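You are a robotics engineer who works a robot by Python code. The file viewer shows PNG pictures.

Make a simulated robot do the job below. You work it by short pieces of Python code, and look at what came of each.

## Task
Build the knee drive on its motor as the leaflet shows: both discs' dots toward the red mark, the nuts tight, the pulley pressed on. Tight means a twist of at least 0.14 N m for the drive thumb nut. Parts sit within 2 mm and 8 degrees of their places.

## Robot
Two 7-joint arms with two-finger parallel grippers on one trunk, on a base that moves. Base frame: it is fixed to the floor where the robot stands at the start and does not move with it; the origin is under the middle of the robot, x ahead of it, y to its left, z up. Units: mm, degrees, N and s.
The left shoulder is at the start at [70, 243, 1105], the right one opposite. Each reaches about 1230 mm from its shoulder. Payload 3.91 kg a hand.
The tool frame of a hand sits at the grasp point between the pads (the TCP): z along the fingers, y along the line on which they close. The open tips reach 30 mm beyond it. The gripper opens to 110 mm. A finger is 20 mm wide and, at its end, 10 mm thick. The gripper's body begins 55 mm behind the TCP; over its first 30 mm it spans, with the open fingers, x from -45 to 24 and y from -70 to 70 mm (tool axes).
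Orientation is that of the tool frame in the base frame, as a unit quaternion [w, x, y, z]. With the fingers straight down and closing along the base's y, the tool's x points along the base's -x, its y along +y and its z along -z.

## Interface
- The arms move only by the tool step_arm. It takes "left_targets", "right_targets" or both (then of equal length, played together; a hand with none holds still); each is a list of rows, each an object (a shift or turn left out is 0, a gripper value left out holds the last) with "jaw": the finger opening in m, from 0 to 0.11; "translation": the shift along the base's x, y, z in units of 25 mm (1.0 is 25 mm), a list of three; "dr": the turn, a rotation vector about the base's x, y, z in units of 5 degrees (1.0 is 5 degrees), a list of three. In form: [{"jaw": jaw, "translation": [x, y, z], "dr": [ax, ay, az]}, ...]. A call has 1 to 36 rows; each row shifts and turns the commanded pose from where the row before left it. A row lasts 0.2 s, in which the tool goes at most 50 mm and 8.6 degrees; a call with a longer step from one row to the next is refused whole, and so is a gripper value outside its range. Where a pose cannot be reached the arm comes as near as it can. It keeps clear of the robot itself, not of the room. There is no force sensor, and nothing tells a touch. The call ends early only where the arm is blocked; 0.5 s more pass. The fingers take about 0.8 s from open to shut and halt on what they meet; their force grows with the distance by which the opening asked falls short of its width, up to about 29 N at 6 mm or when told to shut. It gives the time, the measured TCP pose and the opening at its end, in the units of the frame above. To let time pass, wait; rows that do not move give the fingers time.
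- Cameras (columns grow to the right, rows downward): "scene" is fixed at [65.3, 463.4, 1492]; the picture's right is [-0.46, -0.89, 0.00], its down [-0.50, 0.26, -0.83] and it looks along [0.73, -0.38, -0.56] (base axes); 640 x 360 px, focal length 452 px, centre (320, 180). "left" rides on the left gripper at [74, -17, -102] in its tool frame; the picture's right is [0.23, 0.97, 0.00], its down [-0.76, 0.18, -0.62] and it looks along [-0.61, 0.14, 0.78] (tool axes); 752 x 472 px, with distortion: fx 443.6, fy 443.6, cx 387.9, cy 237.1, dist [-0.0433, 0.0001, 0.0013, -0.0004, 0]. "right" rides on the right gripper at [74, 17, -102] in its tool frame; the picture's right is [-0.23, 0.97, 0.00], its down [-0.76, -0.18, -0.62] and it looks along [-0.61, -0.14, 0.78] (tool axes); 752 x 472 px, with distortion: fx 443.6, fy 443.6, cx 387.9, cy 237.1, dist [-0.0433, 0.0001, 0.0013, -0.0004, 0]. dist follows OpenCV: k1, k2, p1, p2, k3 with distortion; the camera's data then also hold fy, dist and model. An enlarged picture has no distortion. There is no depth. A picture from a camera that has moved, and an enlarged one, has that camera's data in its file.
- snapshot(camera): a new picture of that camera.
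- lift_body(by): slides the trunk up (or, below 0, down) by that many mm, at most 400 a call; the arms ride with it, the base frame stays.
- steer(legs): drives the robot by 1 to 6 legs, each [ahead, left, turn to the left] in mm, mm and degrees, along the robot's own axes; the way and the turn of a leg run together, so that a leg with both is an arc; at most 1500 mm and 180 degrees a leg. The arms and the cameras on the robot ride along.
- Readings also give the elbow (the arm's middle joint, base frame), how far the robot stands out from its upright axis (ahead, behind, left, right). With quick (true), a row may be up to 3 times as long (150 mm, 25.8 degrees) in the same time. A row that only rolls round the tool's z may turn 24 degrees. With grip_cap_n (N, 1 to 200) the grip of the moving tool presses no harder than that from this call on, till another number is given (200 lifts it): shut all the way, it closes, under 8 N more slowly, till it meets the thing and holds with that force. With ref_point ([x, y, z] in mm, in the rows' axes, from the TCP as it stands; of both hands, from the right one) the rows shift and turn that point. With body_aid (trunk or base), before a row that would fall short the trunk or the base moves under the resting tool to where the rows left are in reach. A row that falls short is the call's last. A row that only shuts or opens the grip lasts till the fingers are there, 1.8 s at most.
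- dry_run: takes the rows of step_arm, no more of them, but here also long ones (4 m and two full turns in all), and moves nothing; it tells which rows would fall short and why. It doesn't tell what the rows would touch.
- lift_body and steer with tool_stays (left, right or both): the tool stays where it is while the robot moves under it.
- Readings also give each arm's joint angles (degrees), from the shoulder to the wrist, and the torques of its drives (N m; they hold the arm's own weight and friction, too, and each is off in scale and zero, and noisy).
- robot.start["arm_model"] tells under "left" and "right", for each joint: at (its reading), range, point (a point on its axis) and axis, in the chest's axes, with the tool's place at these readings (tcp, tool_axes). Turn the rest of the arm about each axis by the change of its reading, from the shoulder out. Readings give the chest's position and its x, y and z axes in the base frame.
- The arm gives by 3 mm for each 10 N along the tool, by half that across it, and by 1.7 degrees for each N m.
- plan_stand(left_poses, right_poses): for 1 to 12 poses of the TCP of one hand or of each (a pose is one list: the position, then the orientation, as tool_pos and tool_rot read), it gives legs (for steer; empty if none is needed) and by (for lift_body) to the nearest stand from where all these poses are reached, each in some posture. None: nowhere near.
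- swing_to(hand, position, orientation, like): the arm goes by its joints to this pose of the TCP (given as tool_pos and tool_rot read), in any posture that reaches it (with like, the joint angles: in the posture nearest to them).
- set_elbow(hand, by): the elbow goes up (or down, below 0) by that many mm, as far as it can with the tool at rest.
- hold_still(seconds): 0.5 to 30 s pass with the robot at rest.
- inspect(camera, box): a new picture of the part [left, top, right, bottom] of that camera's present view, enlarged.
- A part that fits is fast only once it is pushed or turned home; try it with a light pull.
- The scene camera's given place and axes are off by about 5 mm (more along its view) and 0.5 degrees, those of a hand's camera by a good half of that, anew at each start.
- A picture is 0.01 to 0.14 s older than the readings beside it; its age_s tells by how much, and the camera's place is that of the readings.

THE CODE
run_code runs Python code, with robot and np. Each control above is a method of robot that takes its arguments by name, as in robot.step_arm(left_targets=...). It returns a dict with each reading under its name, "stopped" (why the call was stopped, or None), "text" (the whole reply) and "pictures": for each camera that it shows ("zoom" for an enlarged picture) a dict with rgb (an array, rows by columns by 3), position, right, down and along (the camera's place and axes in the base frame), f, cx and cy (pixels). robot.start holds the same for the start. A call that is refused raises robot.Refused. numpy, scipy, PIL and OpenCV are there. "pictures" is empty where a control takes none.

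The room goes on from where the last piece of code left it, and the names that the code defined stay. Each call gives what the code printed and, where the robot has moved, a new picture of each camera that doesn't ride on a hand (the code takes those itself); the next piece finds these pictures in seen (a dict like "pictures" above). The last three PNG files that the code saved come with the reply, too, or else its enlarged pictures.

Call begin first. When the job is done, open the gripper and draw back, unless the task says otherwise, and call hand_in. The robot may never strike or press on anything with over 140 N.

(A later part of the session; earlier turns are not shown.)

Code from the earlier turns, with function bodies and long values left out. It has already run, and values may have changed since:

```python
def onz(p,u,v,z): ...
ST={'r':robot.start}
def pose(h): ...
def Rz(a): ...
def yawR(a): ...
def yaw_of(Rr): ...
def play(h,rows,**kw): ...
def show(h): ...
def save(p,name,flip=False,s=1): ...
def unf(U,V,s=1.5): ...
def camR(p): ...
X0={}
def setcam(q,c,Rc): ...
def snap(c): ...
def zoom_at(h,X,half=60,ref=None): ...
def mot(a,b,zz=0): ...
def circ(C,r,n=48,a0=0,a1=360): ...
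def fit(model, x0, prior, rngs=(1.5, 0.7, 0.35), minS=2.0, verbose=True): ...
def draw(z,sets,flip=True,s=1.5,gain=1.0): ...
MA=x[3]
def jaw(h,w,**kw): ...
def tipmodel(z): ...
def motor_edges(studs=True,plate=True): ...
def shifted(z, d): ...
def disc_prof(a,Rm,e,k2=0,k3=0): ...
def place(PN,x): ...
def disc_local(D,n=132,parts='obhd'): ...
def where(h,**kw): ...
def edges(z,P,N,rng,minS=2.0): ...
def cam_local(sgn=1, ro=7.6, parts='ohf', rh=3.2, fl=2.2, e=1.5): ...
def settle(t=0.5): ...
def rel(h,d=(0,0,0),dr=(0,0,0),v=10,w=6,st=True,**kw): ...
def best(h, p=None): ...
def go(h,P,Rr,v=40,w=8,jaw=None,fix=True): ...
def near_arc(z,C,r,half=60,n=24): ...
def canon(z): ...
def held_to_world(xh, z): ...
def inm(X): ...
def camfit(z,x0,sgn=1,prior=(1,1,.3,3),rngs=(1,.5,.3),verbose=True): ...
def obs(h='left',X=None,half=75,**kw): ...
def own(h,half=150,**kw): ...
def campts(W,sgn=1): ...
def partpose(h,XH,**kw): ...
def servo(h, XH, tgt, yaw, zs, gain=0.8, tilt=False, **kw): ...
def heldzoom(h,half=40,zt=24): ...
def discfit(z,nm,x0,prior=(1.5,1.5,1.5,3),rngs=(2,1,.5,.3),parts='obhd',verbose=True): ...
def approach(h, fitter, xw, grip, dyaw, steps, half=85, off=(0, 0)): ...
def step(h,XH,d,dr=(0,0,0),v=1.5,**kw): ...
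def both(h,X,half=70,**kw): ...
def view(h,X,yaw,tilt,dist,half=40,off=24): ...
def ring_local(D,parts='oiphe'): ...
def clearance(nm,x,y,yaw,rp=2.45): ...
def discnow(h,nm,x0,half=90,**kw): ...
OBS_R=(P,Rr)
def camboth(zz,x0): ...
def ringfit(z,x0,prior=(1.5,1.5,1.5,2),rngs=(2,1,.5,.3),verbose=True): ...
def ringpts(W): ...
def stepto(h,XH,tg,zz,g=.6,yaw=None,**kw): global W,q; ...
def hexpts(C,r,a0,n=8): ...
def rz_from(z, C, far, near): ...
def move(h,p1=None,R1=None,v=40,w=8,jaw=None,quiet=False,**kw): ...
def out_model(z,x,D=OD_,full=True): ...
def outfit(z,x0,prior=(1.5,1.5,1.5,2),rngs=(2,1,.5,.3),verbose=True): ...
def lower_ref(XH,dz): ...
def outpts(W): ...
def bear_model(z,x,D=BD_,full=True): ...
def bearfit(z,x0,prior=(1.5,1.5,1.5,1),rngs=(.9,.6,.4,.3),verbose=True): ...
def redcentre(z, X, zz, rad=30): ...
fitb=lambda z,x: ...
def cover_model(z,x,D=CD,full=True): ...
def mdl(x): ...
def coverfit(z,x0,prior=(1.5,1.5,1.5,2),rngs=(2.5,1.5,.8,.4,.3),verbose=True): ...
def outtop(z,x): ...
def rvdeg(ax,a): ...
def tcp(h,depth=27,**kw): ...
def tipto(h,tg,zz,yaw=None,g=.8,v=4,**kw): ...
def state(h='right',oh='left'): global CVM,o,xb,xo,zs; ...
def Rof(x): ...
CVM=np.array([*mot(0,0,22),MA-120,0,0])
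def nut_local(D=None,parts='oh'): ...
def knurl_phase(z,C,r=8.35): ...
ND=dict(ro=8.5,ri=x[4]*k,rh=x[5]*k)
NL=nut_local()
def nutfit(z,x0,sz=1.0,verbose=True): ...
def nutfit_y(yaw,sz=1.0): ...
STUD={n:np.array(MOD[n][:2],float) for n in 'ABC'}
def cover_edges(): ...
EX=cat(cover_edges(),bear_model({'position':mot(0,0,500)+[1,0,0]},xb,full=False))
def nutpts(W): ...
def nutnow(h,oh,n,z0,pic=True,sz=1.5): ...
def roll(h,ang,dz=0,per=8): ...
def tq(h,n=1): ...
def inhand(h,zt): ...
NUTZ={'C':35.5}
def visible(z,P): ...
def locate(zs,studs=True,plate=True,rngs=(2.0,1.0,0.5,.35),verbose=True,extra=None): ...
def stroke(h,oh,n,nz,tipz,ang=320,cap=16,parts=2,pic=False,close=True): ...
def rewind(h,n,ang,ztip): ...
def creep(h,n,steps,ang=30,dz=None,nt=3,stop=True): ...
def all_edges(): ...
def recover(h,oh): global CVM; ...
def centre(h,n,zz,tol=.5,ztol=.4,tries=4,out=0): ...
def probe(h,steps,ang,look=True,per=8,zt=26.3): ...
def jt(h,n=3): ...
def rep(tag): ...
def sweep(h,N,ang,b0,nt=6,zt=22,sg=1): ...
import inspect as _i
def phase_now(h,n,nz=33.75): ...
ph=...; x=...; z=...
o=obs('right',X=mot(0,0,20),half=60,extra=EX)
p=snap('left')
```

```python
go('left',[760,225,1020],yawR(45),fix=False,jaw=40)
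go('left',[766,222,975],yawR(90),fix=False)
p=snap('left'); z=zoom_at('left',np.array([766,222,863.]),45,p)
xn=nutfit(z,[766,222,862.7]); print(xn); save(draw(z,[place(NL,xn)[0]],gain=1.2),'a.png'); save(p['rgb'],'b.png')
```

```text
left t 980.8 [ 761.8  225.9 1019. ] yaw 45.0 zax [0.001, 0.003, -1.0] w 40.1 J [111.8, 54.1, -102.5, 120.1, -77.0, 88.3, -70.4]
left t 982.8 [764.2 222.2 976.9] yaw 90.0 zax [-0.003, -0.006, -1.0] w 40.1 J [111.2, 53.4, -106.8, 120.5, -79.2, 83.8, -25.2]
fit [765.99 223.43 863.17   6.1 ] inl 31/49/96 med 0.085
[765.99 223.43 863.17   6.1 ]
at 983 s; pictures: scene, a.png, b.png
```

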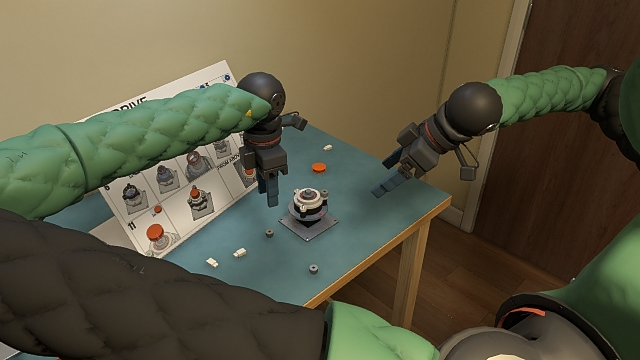

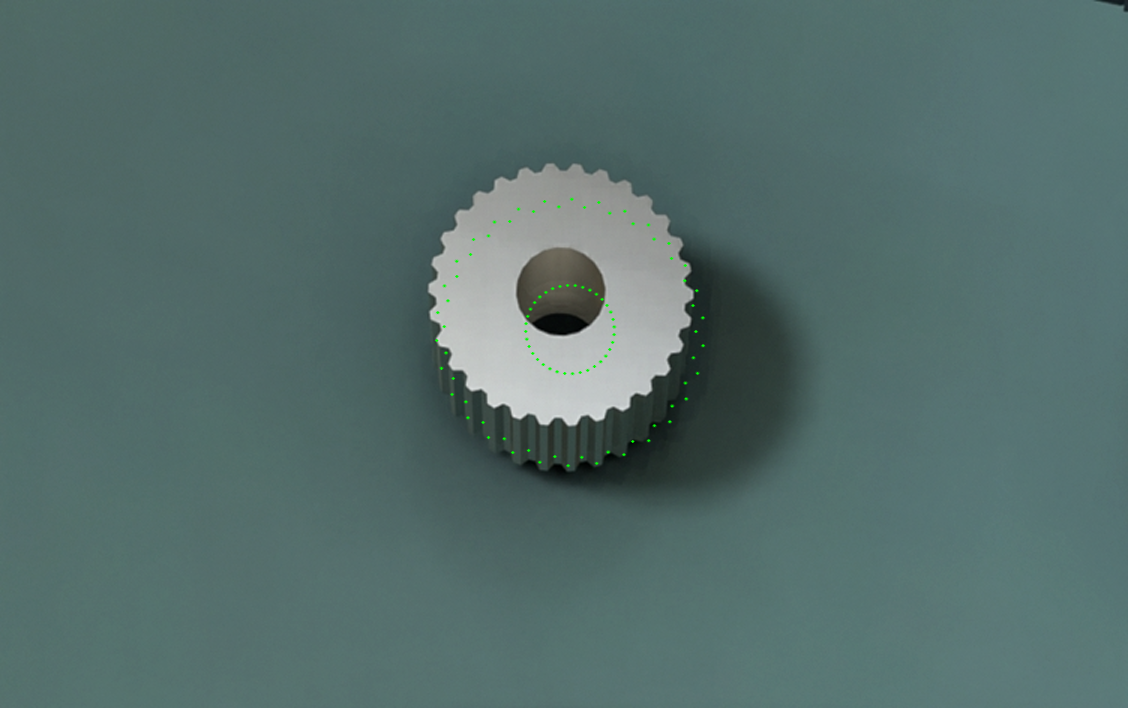

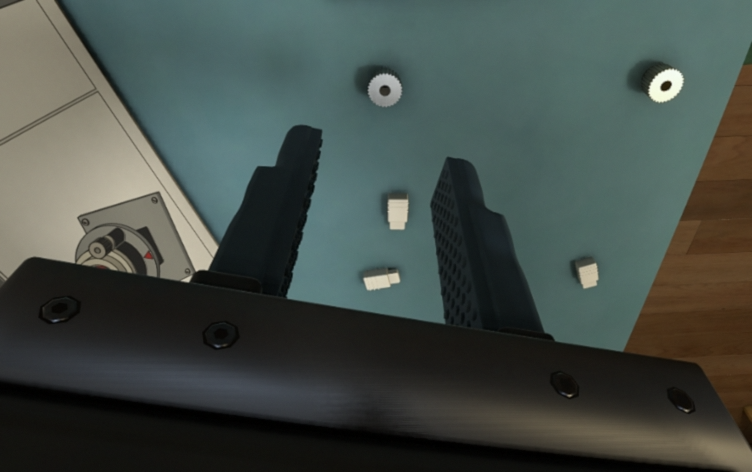

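```python
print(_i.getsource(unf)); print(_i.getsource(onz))
X0=onz(z,unf(561,291),862.7) if True else None
print(X0)
xn=nutfit(z,np.ravel(X0)); print(xn); save(draw(z,[place(NL,xn)[0]],gain=1.2),'a.png')
```

```text
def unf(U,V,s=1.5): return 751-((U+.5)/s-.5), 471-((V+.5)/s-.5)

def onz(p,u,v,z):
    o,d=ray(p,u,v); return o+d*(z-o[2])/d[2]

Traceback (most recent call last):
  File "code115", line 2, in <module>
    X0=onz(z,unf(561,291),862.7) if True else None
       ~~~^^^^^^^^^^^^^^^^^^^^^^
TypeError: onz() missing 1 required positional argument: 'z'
at 983 s; pictures: none, as the robot has not moved
```

```python
X0=onz(z,*unf(561,291),862.7); print(X0)
xn=nutfit(z,np.ravel(X0)); print(xn); save(draw(z,[place(NL,xn)[0]],gain=1.2),'a.png')
if np.linalg.norm(xn[:3]-X0)<2.5:
    xn[3]=90
    xn,z=approach('left',nutfit_y(90),xn,22.5,0,[55,25,12,None],half=45)
    save(draw(z,[place(NL,xn)[0]],gain=1.2),'b.png'); print(xn); show('left')
```

```text
[764.88 225.83 862.7 ]
fit [764.86 225.72 863.01  11.78] inl 96/96/96 med 0.007
[764.86 225.72 863.01  11.78]
  in tool [ -3.76   2.1  112.82] yaw -0.07065993243134017
  in tool [ 0.21  0.11 77.53] yaw -0.005555043087355216
  in tool [ 0.33  0.26 47.37] yaw -0.08328482907481316
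  in tool [-0.    0.1  34.77] yaw -0.09796829540992746
[764.24 226.21 861.07  90.  ]
left t 987.9 [762.2 224.4 898. ] yaw 90.2 zax [0.003, 0.003, -1.0] w 40.1 J [105.6, 53.6, -109.6, 121.4, -86.2, 79.3, -23.9]
at 988 s; pictures: scene, a.png, b.png
```

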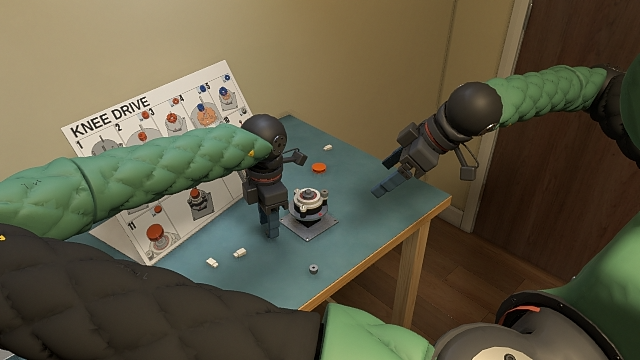

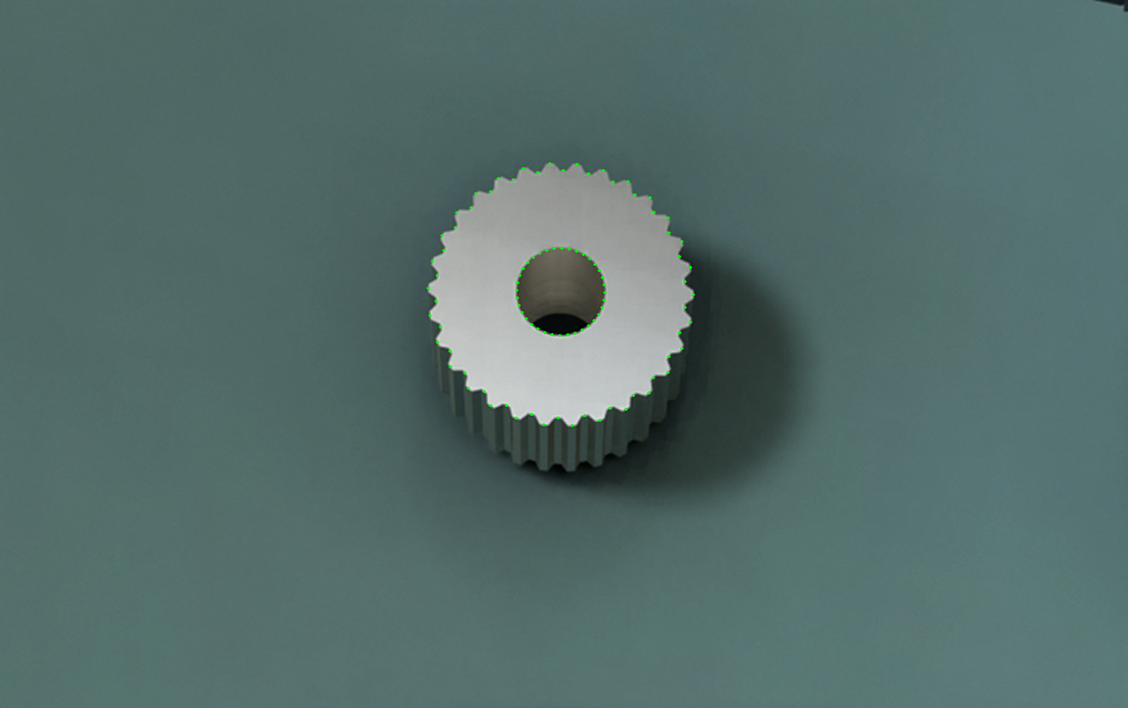

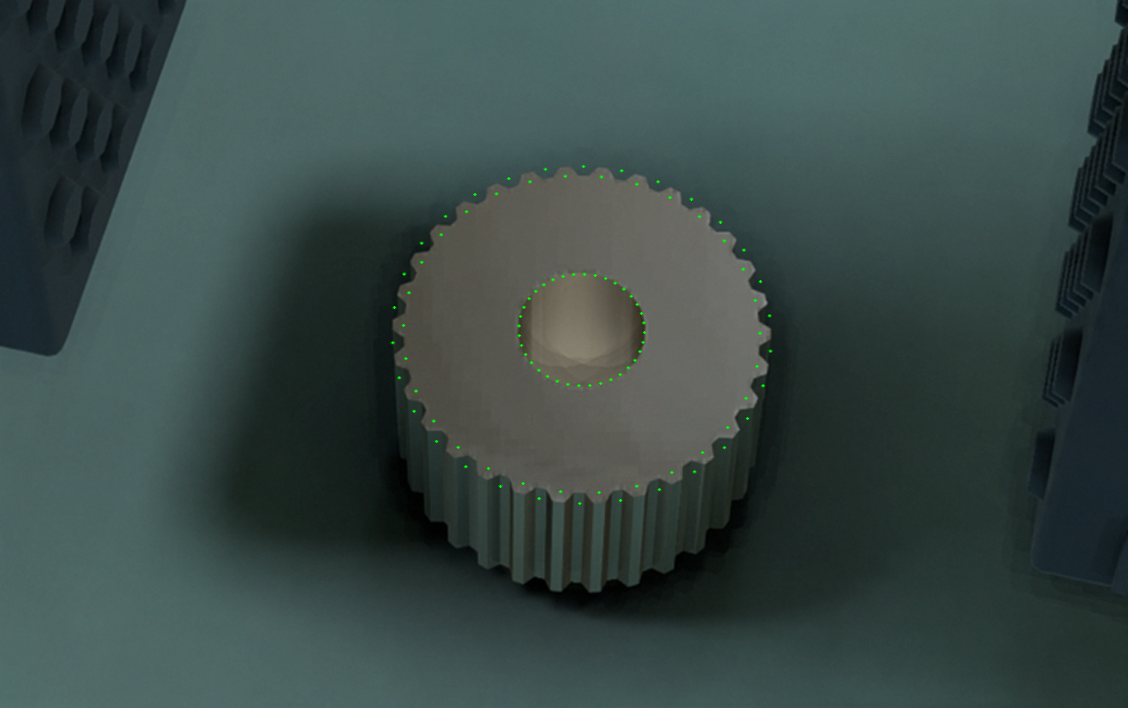

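```python
xn,z=approach('left',nutfit_y(90),xn,22.7,0,[3,0,None],half=45)
jaw('left',0,grip_cap_n=18); settle()
rel('left',(0,0,15),v=5)
zc=heldzoom('left',45); XH=np.array([*nutfit(zc,[0,.3,-23.3]),0,0]); save(draw(zc,[place(NL,XH[:4])[0]],gain=1.4),'a.png'); XH[3]=0; print(XH); show('left')
```

```text
in tool [-0.02  0.11 34.82] yaw -0.09796829540992746
  in tool [-0.26 -0.54 24.7 ] yaw -0.08494144789054303
  in tool [ 0.23 -0.31 23.44] yaw -0.049329835174830805
left width 16.2
fit [ -0.62   0.06 -23.39   5.63] inl 85/93/96 med 0.026
[ -0.62   0.06 -23.39   0.     0.     0.  ]
left t 994.1 [762.5 224.2 903.5] yaw 90.2 zax [-0.001, 0.004, -1.0] w 16.2 J [106.4, 53.4, -109.9, 121.3, -85.5, 79.5, -24.0]
at 994 s; pictures: scene, a.png
```

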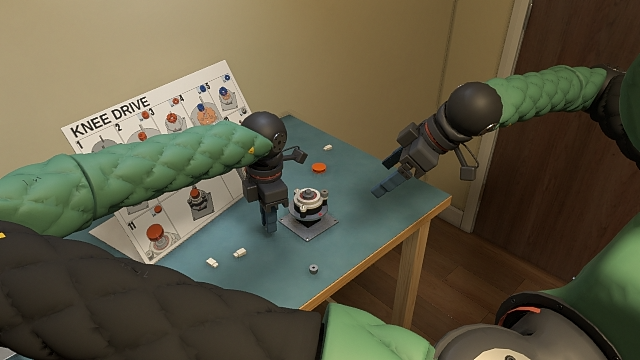

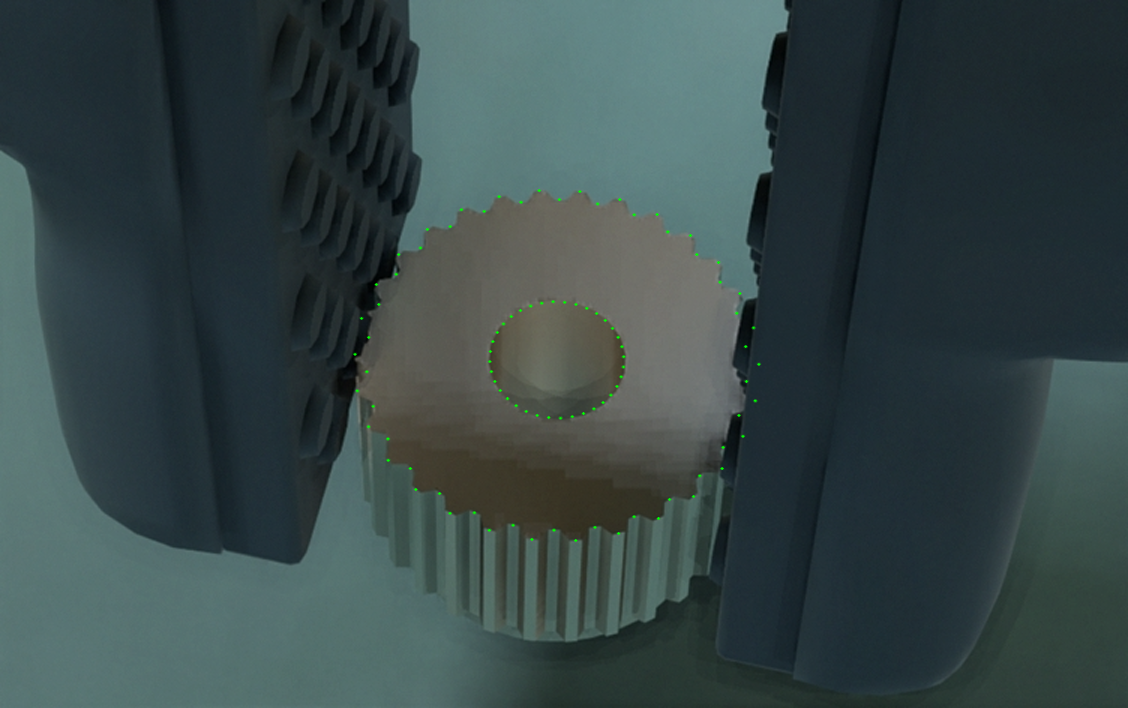

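```python
rel('left',(0,0,85),v=20)
A=mot(*STUD['A'],0)
go('left',[A[0],A[1],990],yawR(MA),fix=False)
W,q=servo('left',XH,STUD['A'],0,[55,48,45],tilt=True,extra=EX)
print(ST['q'])
save(draw(q,[nutpts(W[:3])],gain=1.3),'a.png')
o=obs('right',X=mot(0,0,20),half=60,extra=EX,verbose=True); oz=zoom_at('right',mot(*STUD['A'],35),40); setcam(oz,o['position'],camR(o)); save(draw(oz,[nutpts(W[:3])],gain=1.4),'c.png')
```

```text
left t 999.0 [802.6 142.3 989.5] yaw 16.6 zax [-0.001, -0.004, -1.0] w 16.2 J [107.2, 44.1, -101.3, 114.3, -78.8, 85.5, -94.9]
at [37.46 -0.53 71.56] yaw err 0.19 tilt [-0.41  0.29]
at [36.29 -0.07 54.33] yaw err 0.21 tilt [0.03 0.17]
at [36.5  -0.63 48.04] yaw err -0.18 tilt [-0.18 -0.24]
at [36.41  0.15 45.27] yaw err -0.21 tilt [-0.01  0.28]
(174, 258)
   locate [-0.21 -0.22 -1.35 -0.01  0.17  0.06] 220 276
at 1004 s; pictures: scene, a.png, c.png
```

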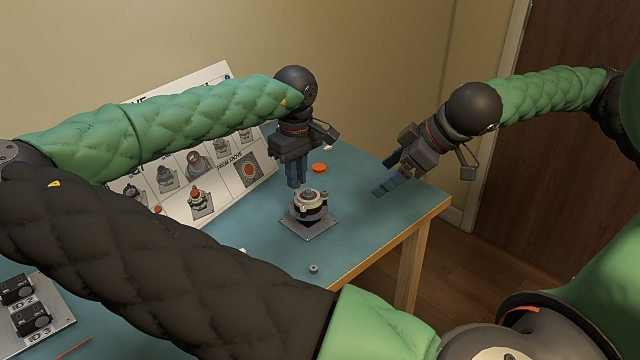

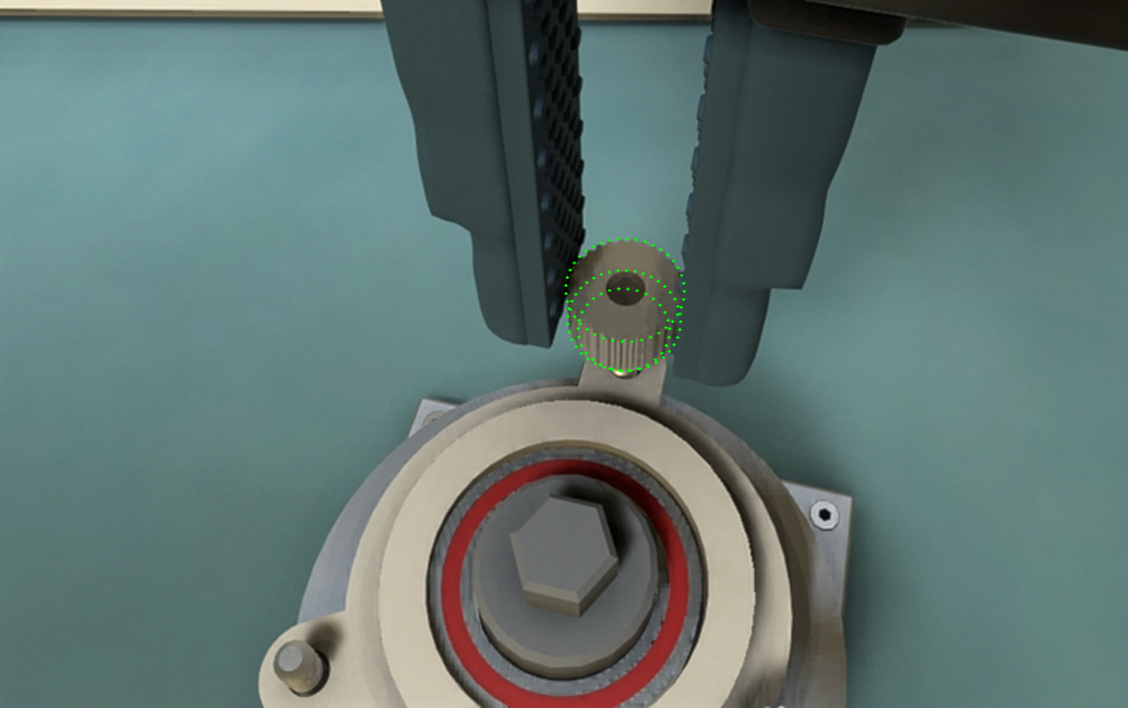

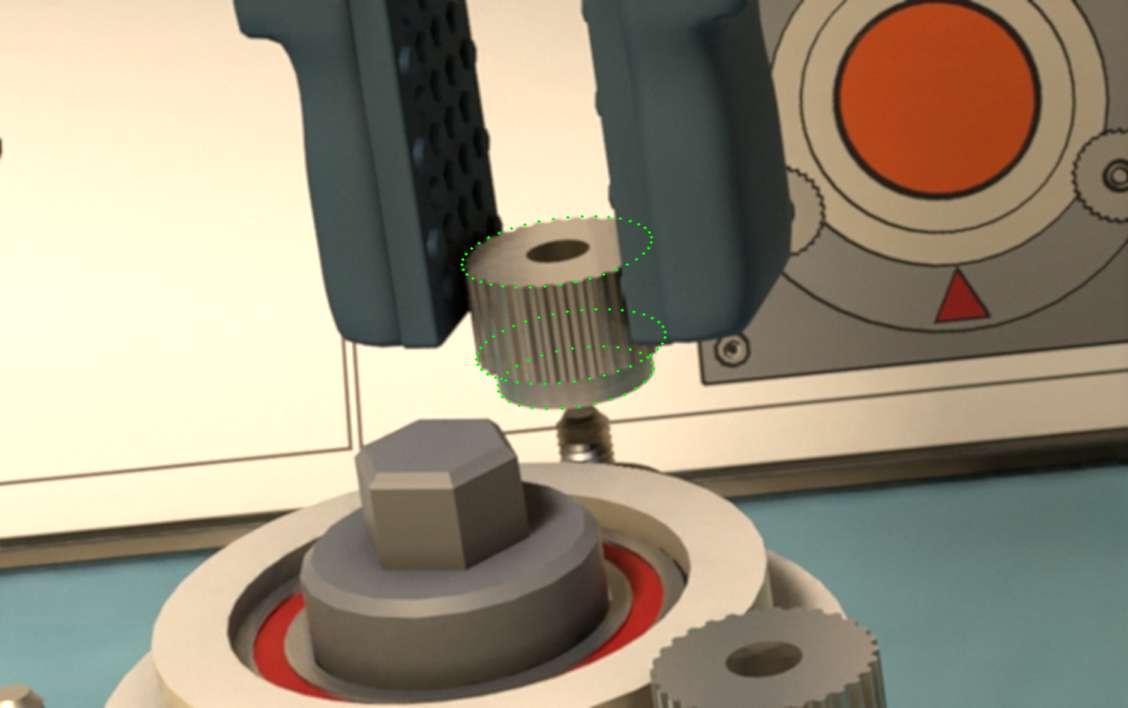

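```python
for zz in [43.5,42,40.5,39.3,38.3]:
    stepto('left',XH,STUD['A'],zz,extra=EX)
zc=heldzoom('left',45); print('in hand',nutfit(zc,XH[:3]))
o=obs('right',X=mot(0,0,20),half=60,extra=EX,verbose=True); oz=zoom_at('right',mot(*STUD['A'],35),40); setcam(oz,o['position'],camR(o)); save(draw(oz,[nutpts(W[:3])],gain=1.4),'c.png')
```

```text
step [-0.24 -0.09 -1.77] -> [36.19  0.21 43.69] yaw 0.08 tilt [-0.03  0.24]
step [-0.12 -0.12 -1.69] -> [35.95  0.39 42.12] yaw 0.11 tilt [0.04 0.23]
step [ 0.03 -0.23 -1.62] -> [35.57 -0.12 41.37] yaw 0.13 tilt [0.01 0.15]
step [ 0.26  0.07 -2.07] -> [35.64  0.24 38.22] yaw 0.08 tilt [0.03 0.08]
step [ 0.21 -0.14  0.08] -> [35.64  0.23 38.22] yaw 0.07 tilt [0.03 0.08]
fit [ -0.97  -0.06 -22.41   6.25] inl 90/94/96 med 0.030
in hand [ -0.97  -0.06 -22.41   6.25]
   locate [-0.14 -0.27 -1.36 -0.02  0.17  0.05] 217 276
at 1009 s; pictures: scene, c.png
```

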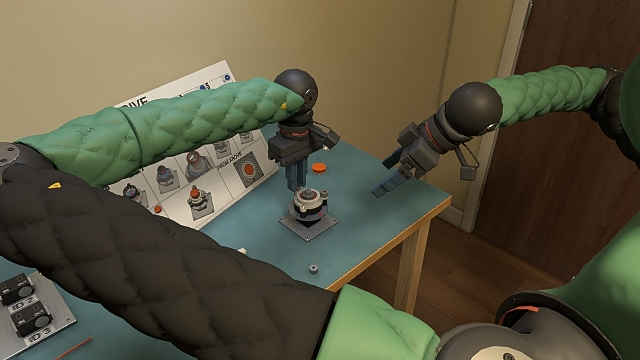

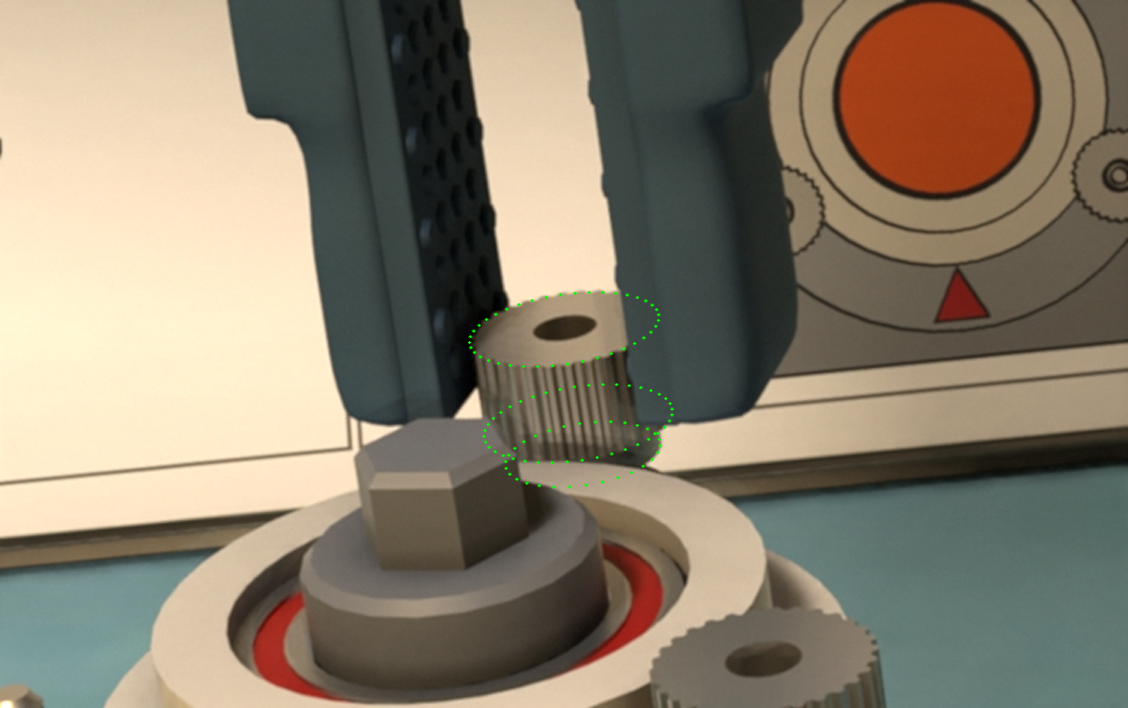

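```python
jaw('left',22.5); settle()
nz,x,tip=nutnow('left','right','A',37.2,pic=True); NUTZ['A']=nz
rel('left',(0,0,7),v=4); roll('left',253); settle(); show('left')
centre('left','A',36,tol=.6,ztol=1,tries=2)
nz,x,tip=nutnow('left','right','A',37.2,pic=False)
```

```text
left width 22.3
nut A fit [ 0.29  0.21 37.18] on-axis z 37.73 phase 6.51 | tip [ 0.28 -0.12 32.21] yaw 16.9
left t 1019.6 [801.2 140.6 962.8] yaw -90.6 zax [0.001, -0.007, -1.0] w 22.3 J [118.9, 40.5, -118.8, 114.9, -73.9, 72.6, 156.1]
   locate [-1.17 -0.24  0.51 -0.12  0.21  0.36] 145 242
  centre [ 0.59  0.19 36.31] tilt [-0.12 -0.53] yaw -90.3 tries 2 (150, 242)
nut A fit [ 0.37  0.13 36.6 ] on-axis z 36.30 phase 6.82 | tip [ 0.63  0.22 36.42] yaw -90.3
at 1022 s; pictures: scene, a.png, c.png
```

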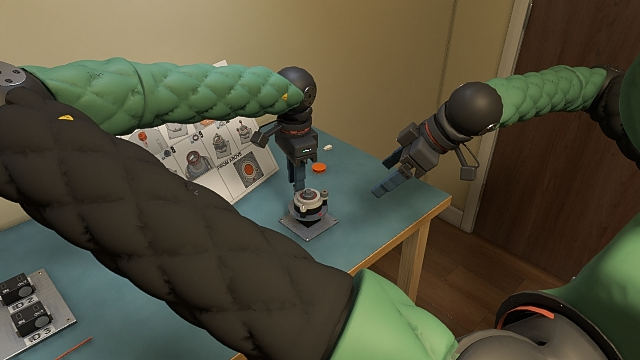

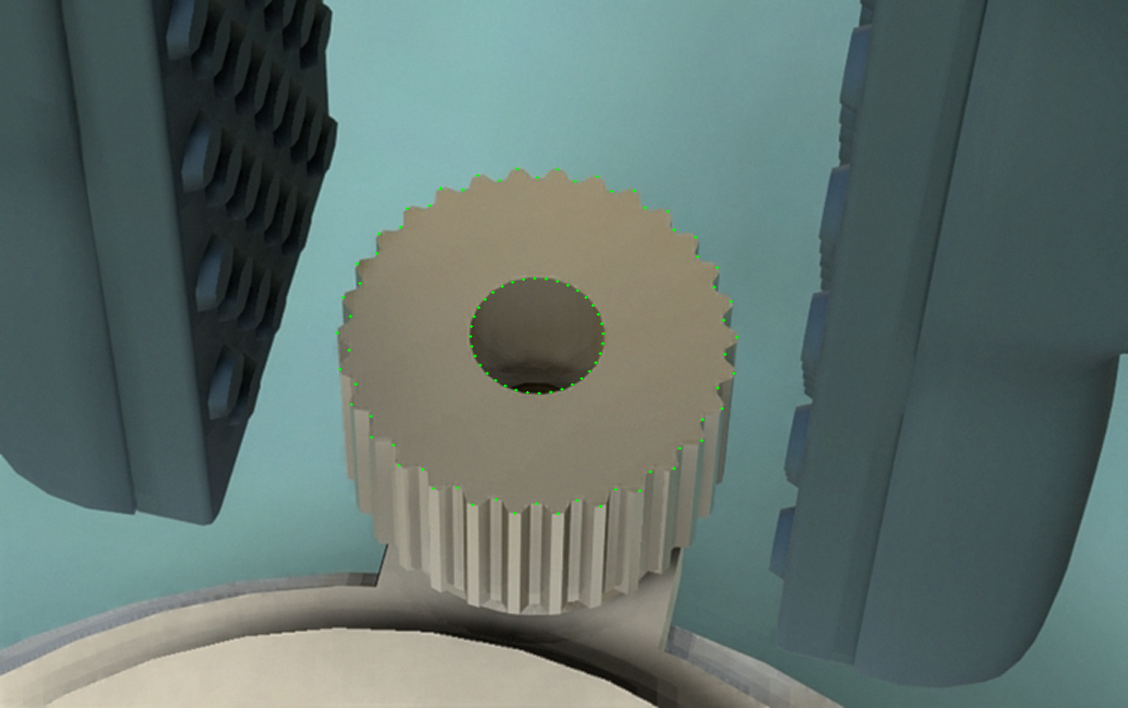

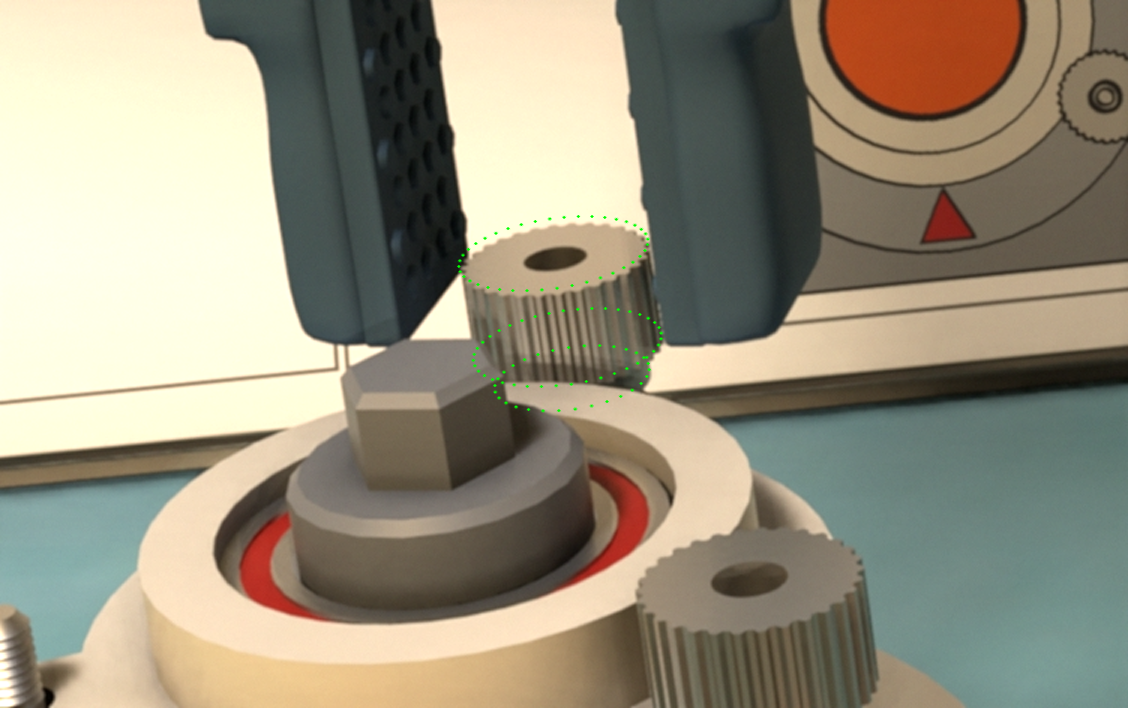

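```python
def obsnut(oh,n,z0,pic='c.png'):
    o=obs(oh,X=mot(0,0,20),half=60,extra=EX,verbose=False); oz=zoom_at(oh,mot(*STUD[n],z0-4),35); setcam(oz,o['position'],camR(o))
    best_=None
    for zz in np.arange(z0-1.5,z0+1.6,.5):
        x,i=fit(lambda x:[(oz,*circ(mot(STUD[n][0]+x[1],STUD[n][1]+x[2],x[0]),ND['rh'],40))],[zz,0,0],[1,.15,.15],(.5,.3,.2),minS=.8,verbose=False)
        if best_ is None or i['inl']>best_[0]: best_=(i['inl'],x)
    k,x=best_; print('  observer: nut top z %.2f'%x[0],x[1:],k)
    if pic: save(draw(oz,[nutpts(mot(*STUD[n],x[0])),circ(mot(*STUD[n],x[0]),ND['rh'],40)[0]],gain=1.4),pic)
    return x[0],oz
centre('left','A',32.0)
zz,oz=obsnut('right','A',37.1,'a.png')
nz=stroke('left','right','A',37.1,32.3,pic=False)
zz,oz=obsnut('right','A',36.5)
```

```text
locate [-1.2   0.09 -0.03 -0.15  0.23  0.2 ] 146 247
   locate [-0.37  1.12  0.25 -0.17  0.22  0.09] 142 240
   locate [-0.44  1.12  0.32 -0.17  0.23  0.09] 141 241
   locate [-0.44  1.12  0.31 -0.17  0.23  0.09] 140 240
  centre [-0.35 -0.5  31.53] tilt [-0.15 -0.54] yaw -90.4 tries 4 (140, 240)
  observer: nut top z 37.16 [-0.04  0.12] 19
left width 16.1
   start in hand [  0.56   0.04 -25.72   5.17]
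   0 tq [0.26 0.14] slip 5.6 in hand [ -1.56   0.   -25.35] j7 -1.4 w 15.5
   1 tq [-0.01  0.1 ] slip 1.9 in hand [ -0.81   0.07 -25.57] j7 -160.5 w 15.5
nut A fit [ 0.39  0.1  36.01] on-axis z 36.23 phase 5.85 | tip [ 0.81 -0.9  31.7 ] yaw -50.2
numpy/_core/fromnumeric.py:3860: RuntimeWarning: Mean of empty slice.
  return _methods._mean(a, axis=axis, dtype=dtype,
numpy/_core/_methods.py:144: RuntimeWarning: invalid value encountered in scalar divide
  ret = ret.dtype.type(ret / rcount)
  observer: nut top z 35.00 [0. 0.] 0
at 1038 s; pictures: scene, a.png, c.png
```

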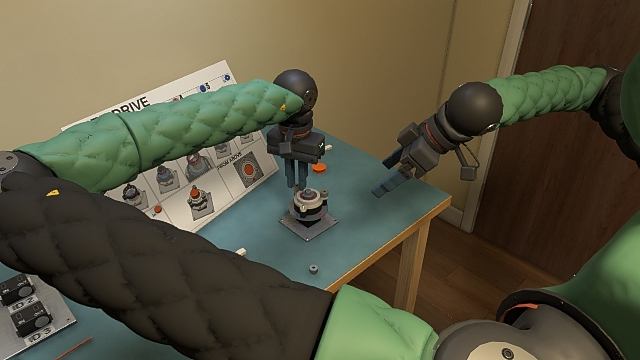

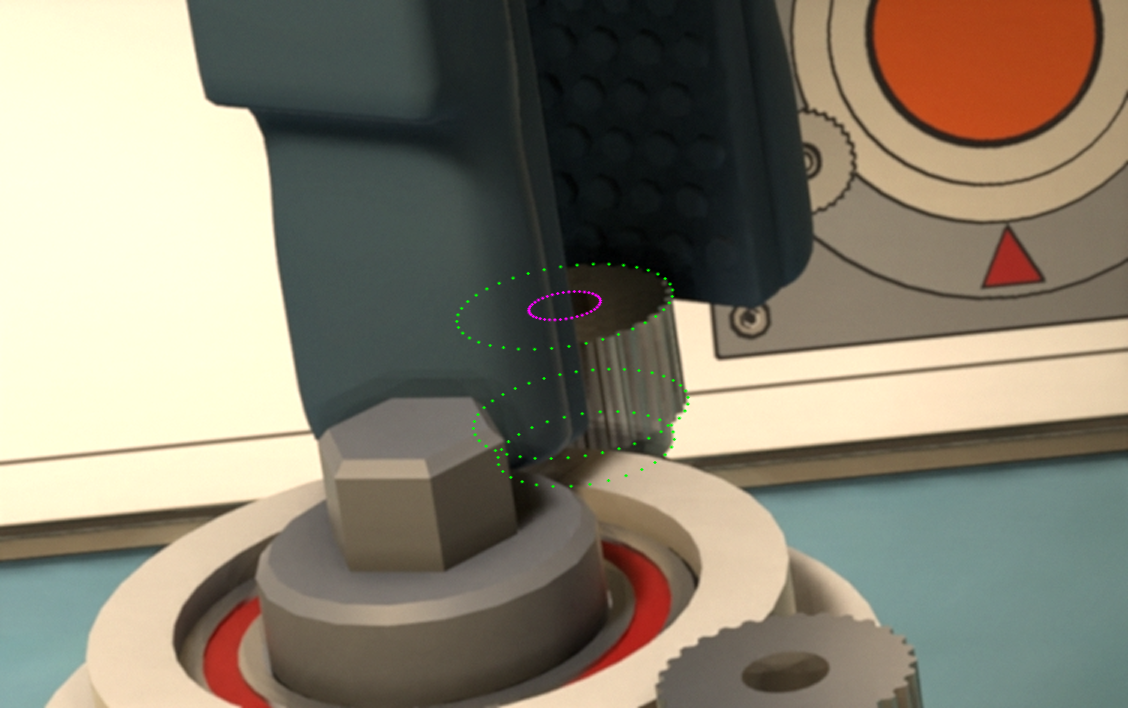

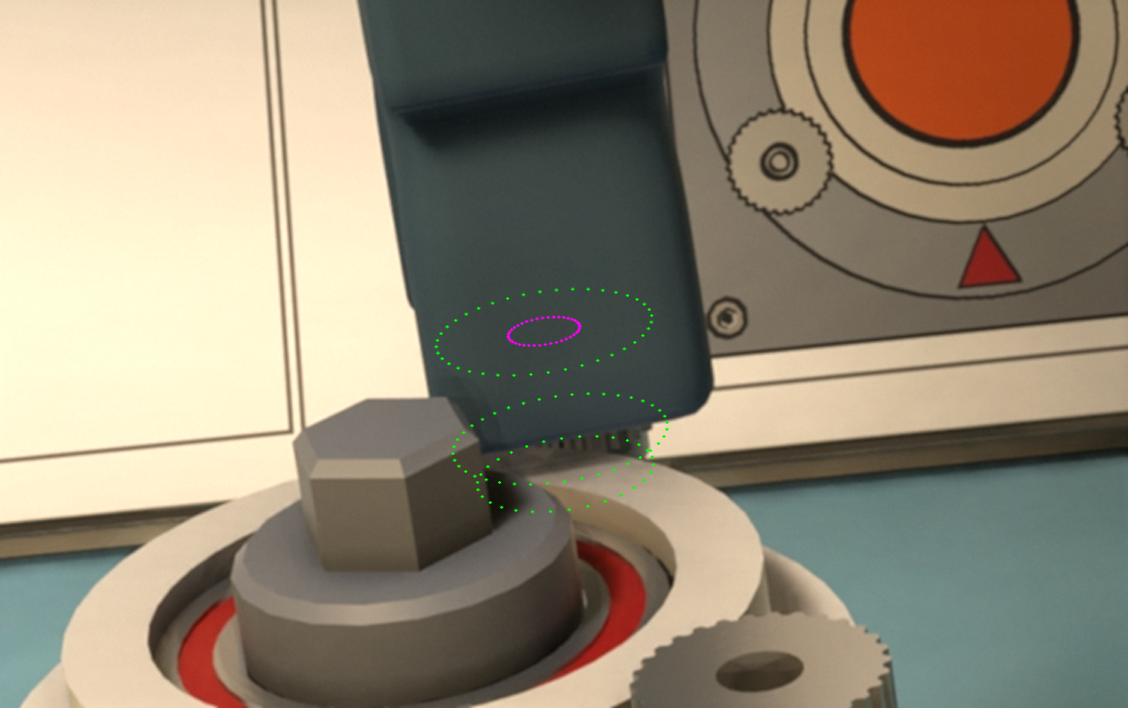

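```python
YA={'A':MA,'B':MA+120,'C':MA+240}
def yawn(h):
    return ST['r'][h+'_joint angles'][6]
def back(h,oh,n,nz,ztip,a1,a2,pic=True):
    # open, roll back by a1 to where the camera is over the motor, check, roll back by a2
    jaw(h,22.5); roll(h,a1); settle()
    nzo,oz=obsnut(oh,n,nz,'c.png' if pic else None); NUTZ[n]=nzo
    z1,x,tip=nutnow(h,oh,n,nzo,pic=False); print('  own q',ST['q'])
    m=centre(h,n,ztip,tol=.45,ztol=.3,tries=4)
    roll(h,a2); settle()
    zt=29.5-(nzo-m[2]); zc=heldzoom(h,45,zt); xh=nutfit(zc,[0,0,-zt],.15,verbose=False); print('  in hand, open',xh,'expected z',-zt,'j7',yawn(h))
    return nzo,m[2],xh
nzo,tz,xh=back('left','right','A',36.4,31.9,67,253)
```

```text
left width 22.9
  observer: nut top z 36.47 [-0.01  0.07] 40
nut A fit [ 0.36  0.18 36.4 ] on-axis z 37.04 phase 5.69 | tip [ 0.6   1.33 31.7 ] yaw 16.6
  own q (193, 251)
  centre [-0.55 -0.09 31.99] tilt [-0.05  0.11] yaw 16.6 tries 4 (178, 232)
  in hand, open [ -2.06   1.12 -25.26   4.43] expected z -25.01987167711036 j7 157.0
at 1053 s; pictures: scene, c.png
```

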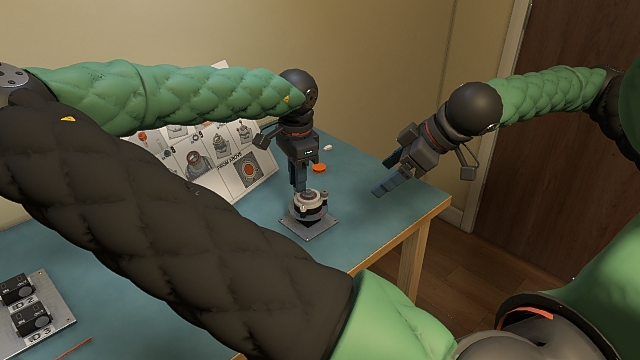

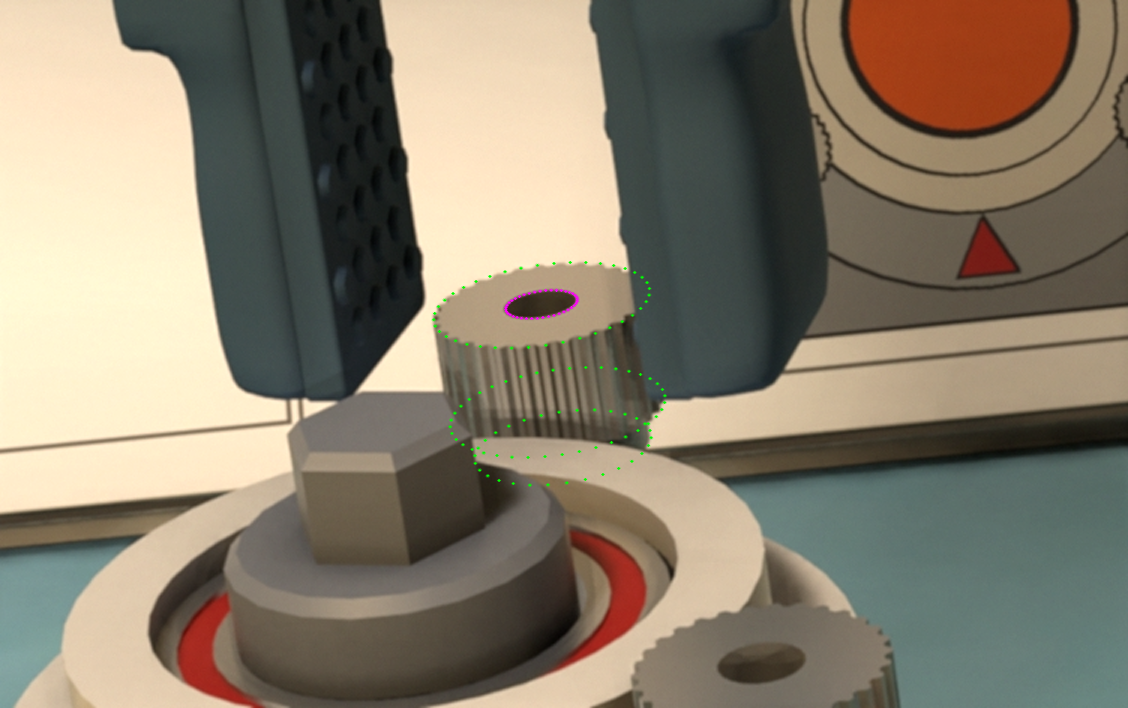

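```python
TX={'left':(-.9,-.1),'right':(0,0)}
def fine(h,zt,tol=.45,tries=3):
    for i in range(tries+1):
        zc=heldzoom(h,45,zt); xh=nutfit(zc,[TX[h][0],0,-zt],.15,verbose=False); e=xh[:2]-TX[h]
        if np.linalg.norm(e)<tol or i==tries: break
        rel(h,Rz(yaw_of(pose(h)[1])).apply([.6*e[0],.6*e[1],0]),v=3)
    print('  fine',xh,'tries',i); return xh
xh=fine('left',25.1)
```

```text
  fine [ -0.61   0.23 -25.24   4.5 ] tries 3
at 1056 s; pictures: scene, 2816_zoom.png, 2820_zoom.png, 2824_zoom.png
```

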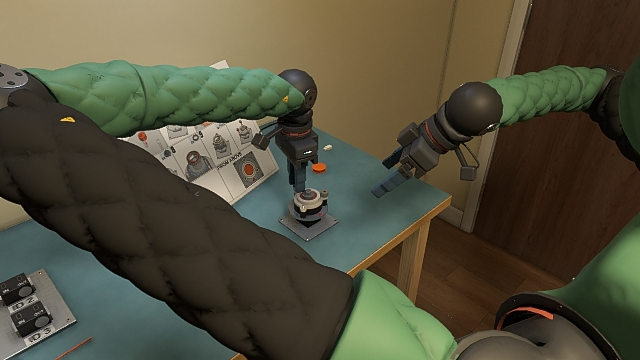

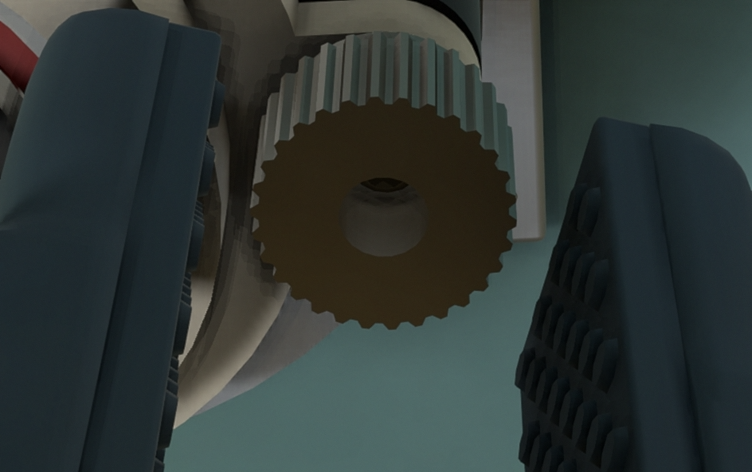

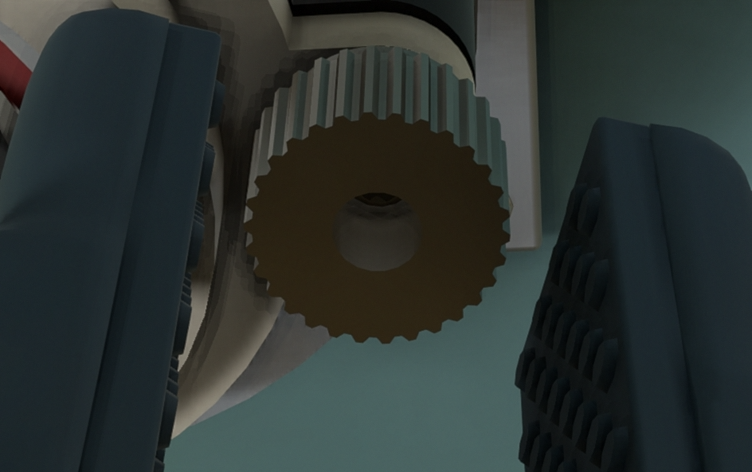

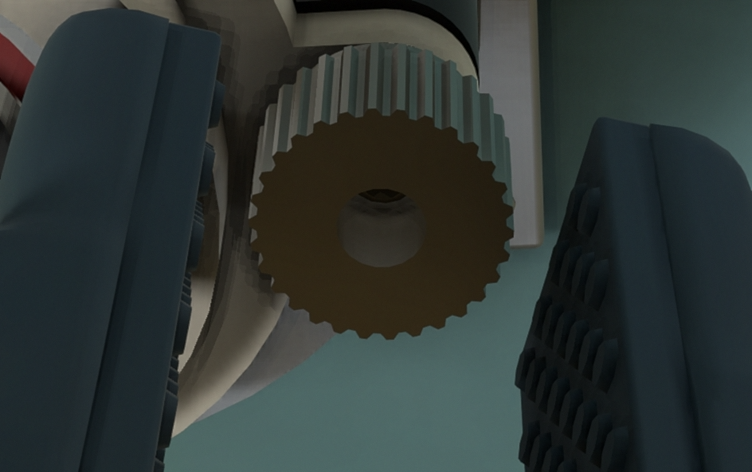

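```python
LOG=[]
def stroke2(h,zt,ang=320,parts=8,nt=3,cap=18,dzf=1.0,close=True,tag='',stop=None):
    if close: jaw(h,0,grip_cap_n=cap); settle()
    x0h,_=inhand(h,zt); print('   start in hand',x0h); T=[]
    for k in range(parts):
        roll(h,-ang/parts,-.8*ang/360/parts*dzf); t=tq(h,nt); xh,zc=inhand(h,zt); sl=(xh[3]-x0h[3]+6)%12-6; x0h=xh
        w=ST['r'][h+'_width']; LOG.append((tag,h,yawn(h),list(t),sl,w)); T.append(t.mean())
        print('  ',k,'tq %.2f'%t.mean(),'slip %.1f'%sl,'in hand',xh[:3],'j7',yawn(h),'w',w)
        if w<14 or (stop and abs(sl)>stop): break
    print('  mean tq %.3f'%np.mean(T))
stroke2('left',25.1,tag='A2')
nzo,tz,xh=back('left','right','A',35.75,31.6,67,253)
xh=fine('left',29.5-(nzo-tz))
```

```text
left width 15.5
   start in hand [ -0.87   0.13 -25.92   4.09]
   0 tq 0.18 slip -0.9 in hand [ -0.87   0.03 -25.81] j7 117.1 w 15.5
   1 tq 0.04 slip -0.9 in hand [ -0.96  -0.01 -25.48] j7 77.6 w 15.5
   2 tq 0.18 slip -0.6 in hand [ -0.88  -0.02 -25.41] j7 37.8 w 15.5
   3 tq 0.34 slip -0.4 in hand [ -0.48   0.08 -25.84] j7 -1.4 w 15.5
   4 tq 0.15 slip -0.3 in hand [ -0.63   0.03 -25.44] j7 -41.5 w 15.5
   5 tq 0.15 slip -0.2 in hand [ -0.5    0.03 -25.56] j7 -80.8 w 15.5
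   6 tq 0.16 slip -0.0 in hand [ -0.47   0.05 -25.56] j7 -120.4 w 15.5
   7 tq 0.22 slip 0.0 in hand [ -0.48   0.03 -25.55] j7 -160.2 w 15.5
  mean tq 0.175
left width 22.4
  observer: nut top z 35.75 [-0.01  0.07] 40
nut A fit [ 0.39  0.2  35.61] on-axis z 36.33 phase 6.05 | tip [ 0.71  0.08 32.13] yaw 16.9
  own q (192, 258)
  centre [-0.53 -0.32 31.19] tilt [-0.14 -0.04] yaw 16.8 tries 4 (178, 240)
  in hand, open [ -0.9   -0.59 -25.08   5.06] expected z -24.9432115124915 j7 156.7
  fine [ -0.71   0.5  -25.18   5.03] tries 3
at 1097 s; pictures: scene, c.png
```

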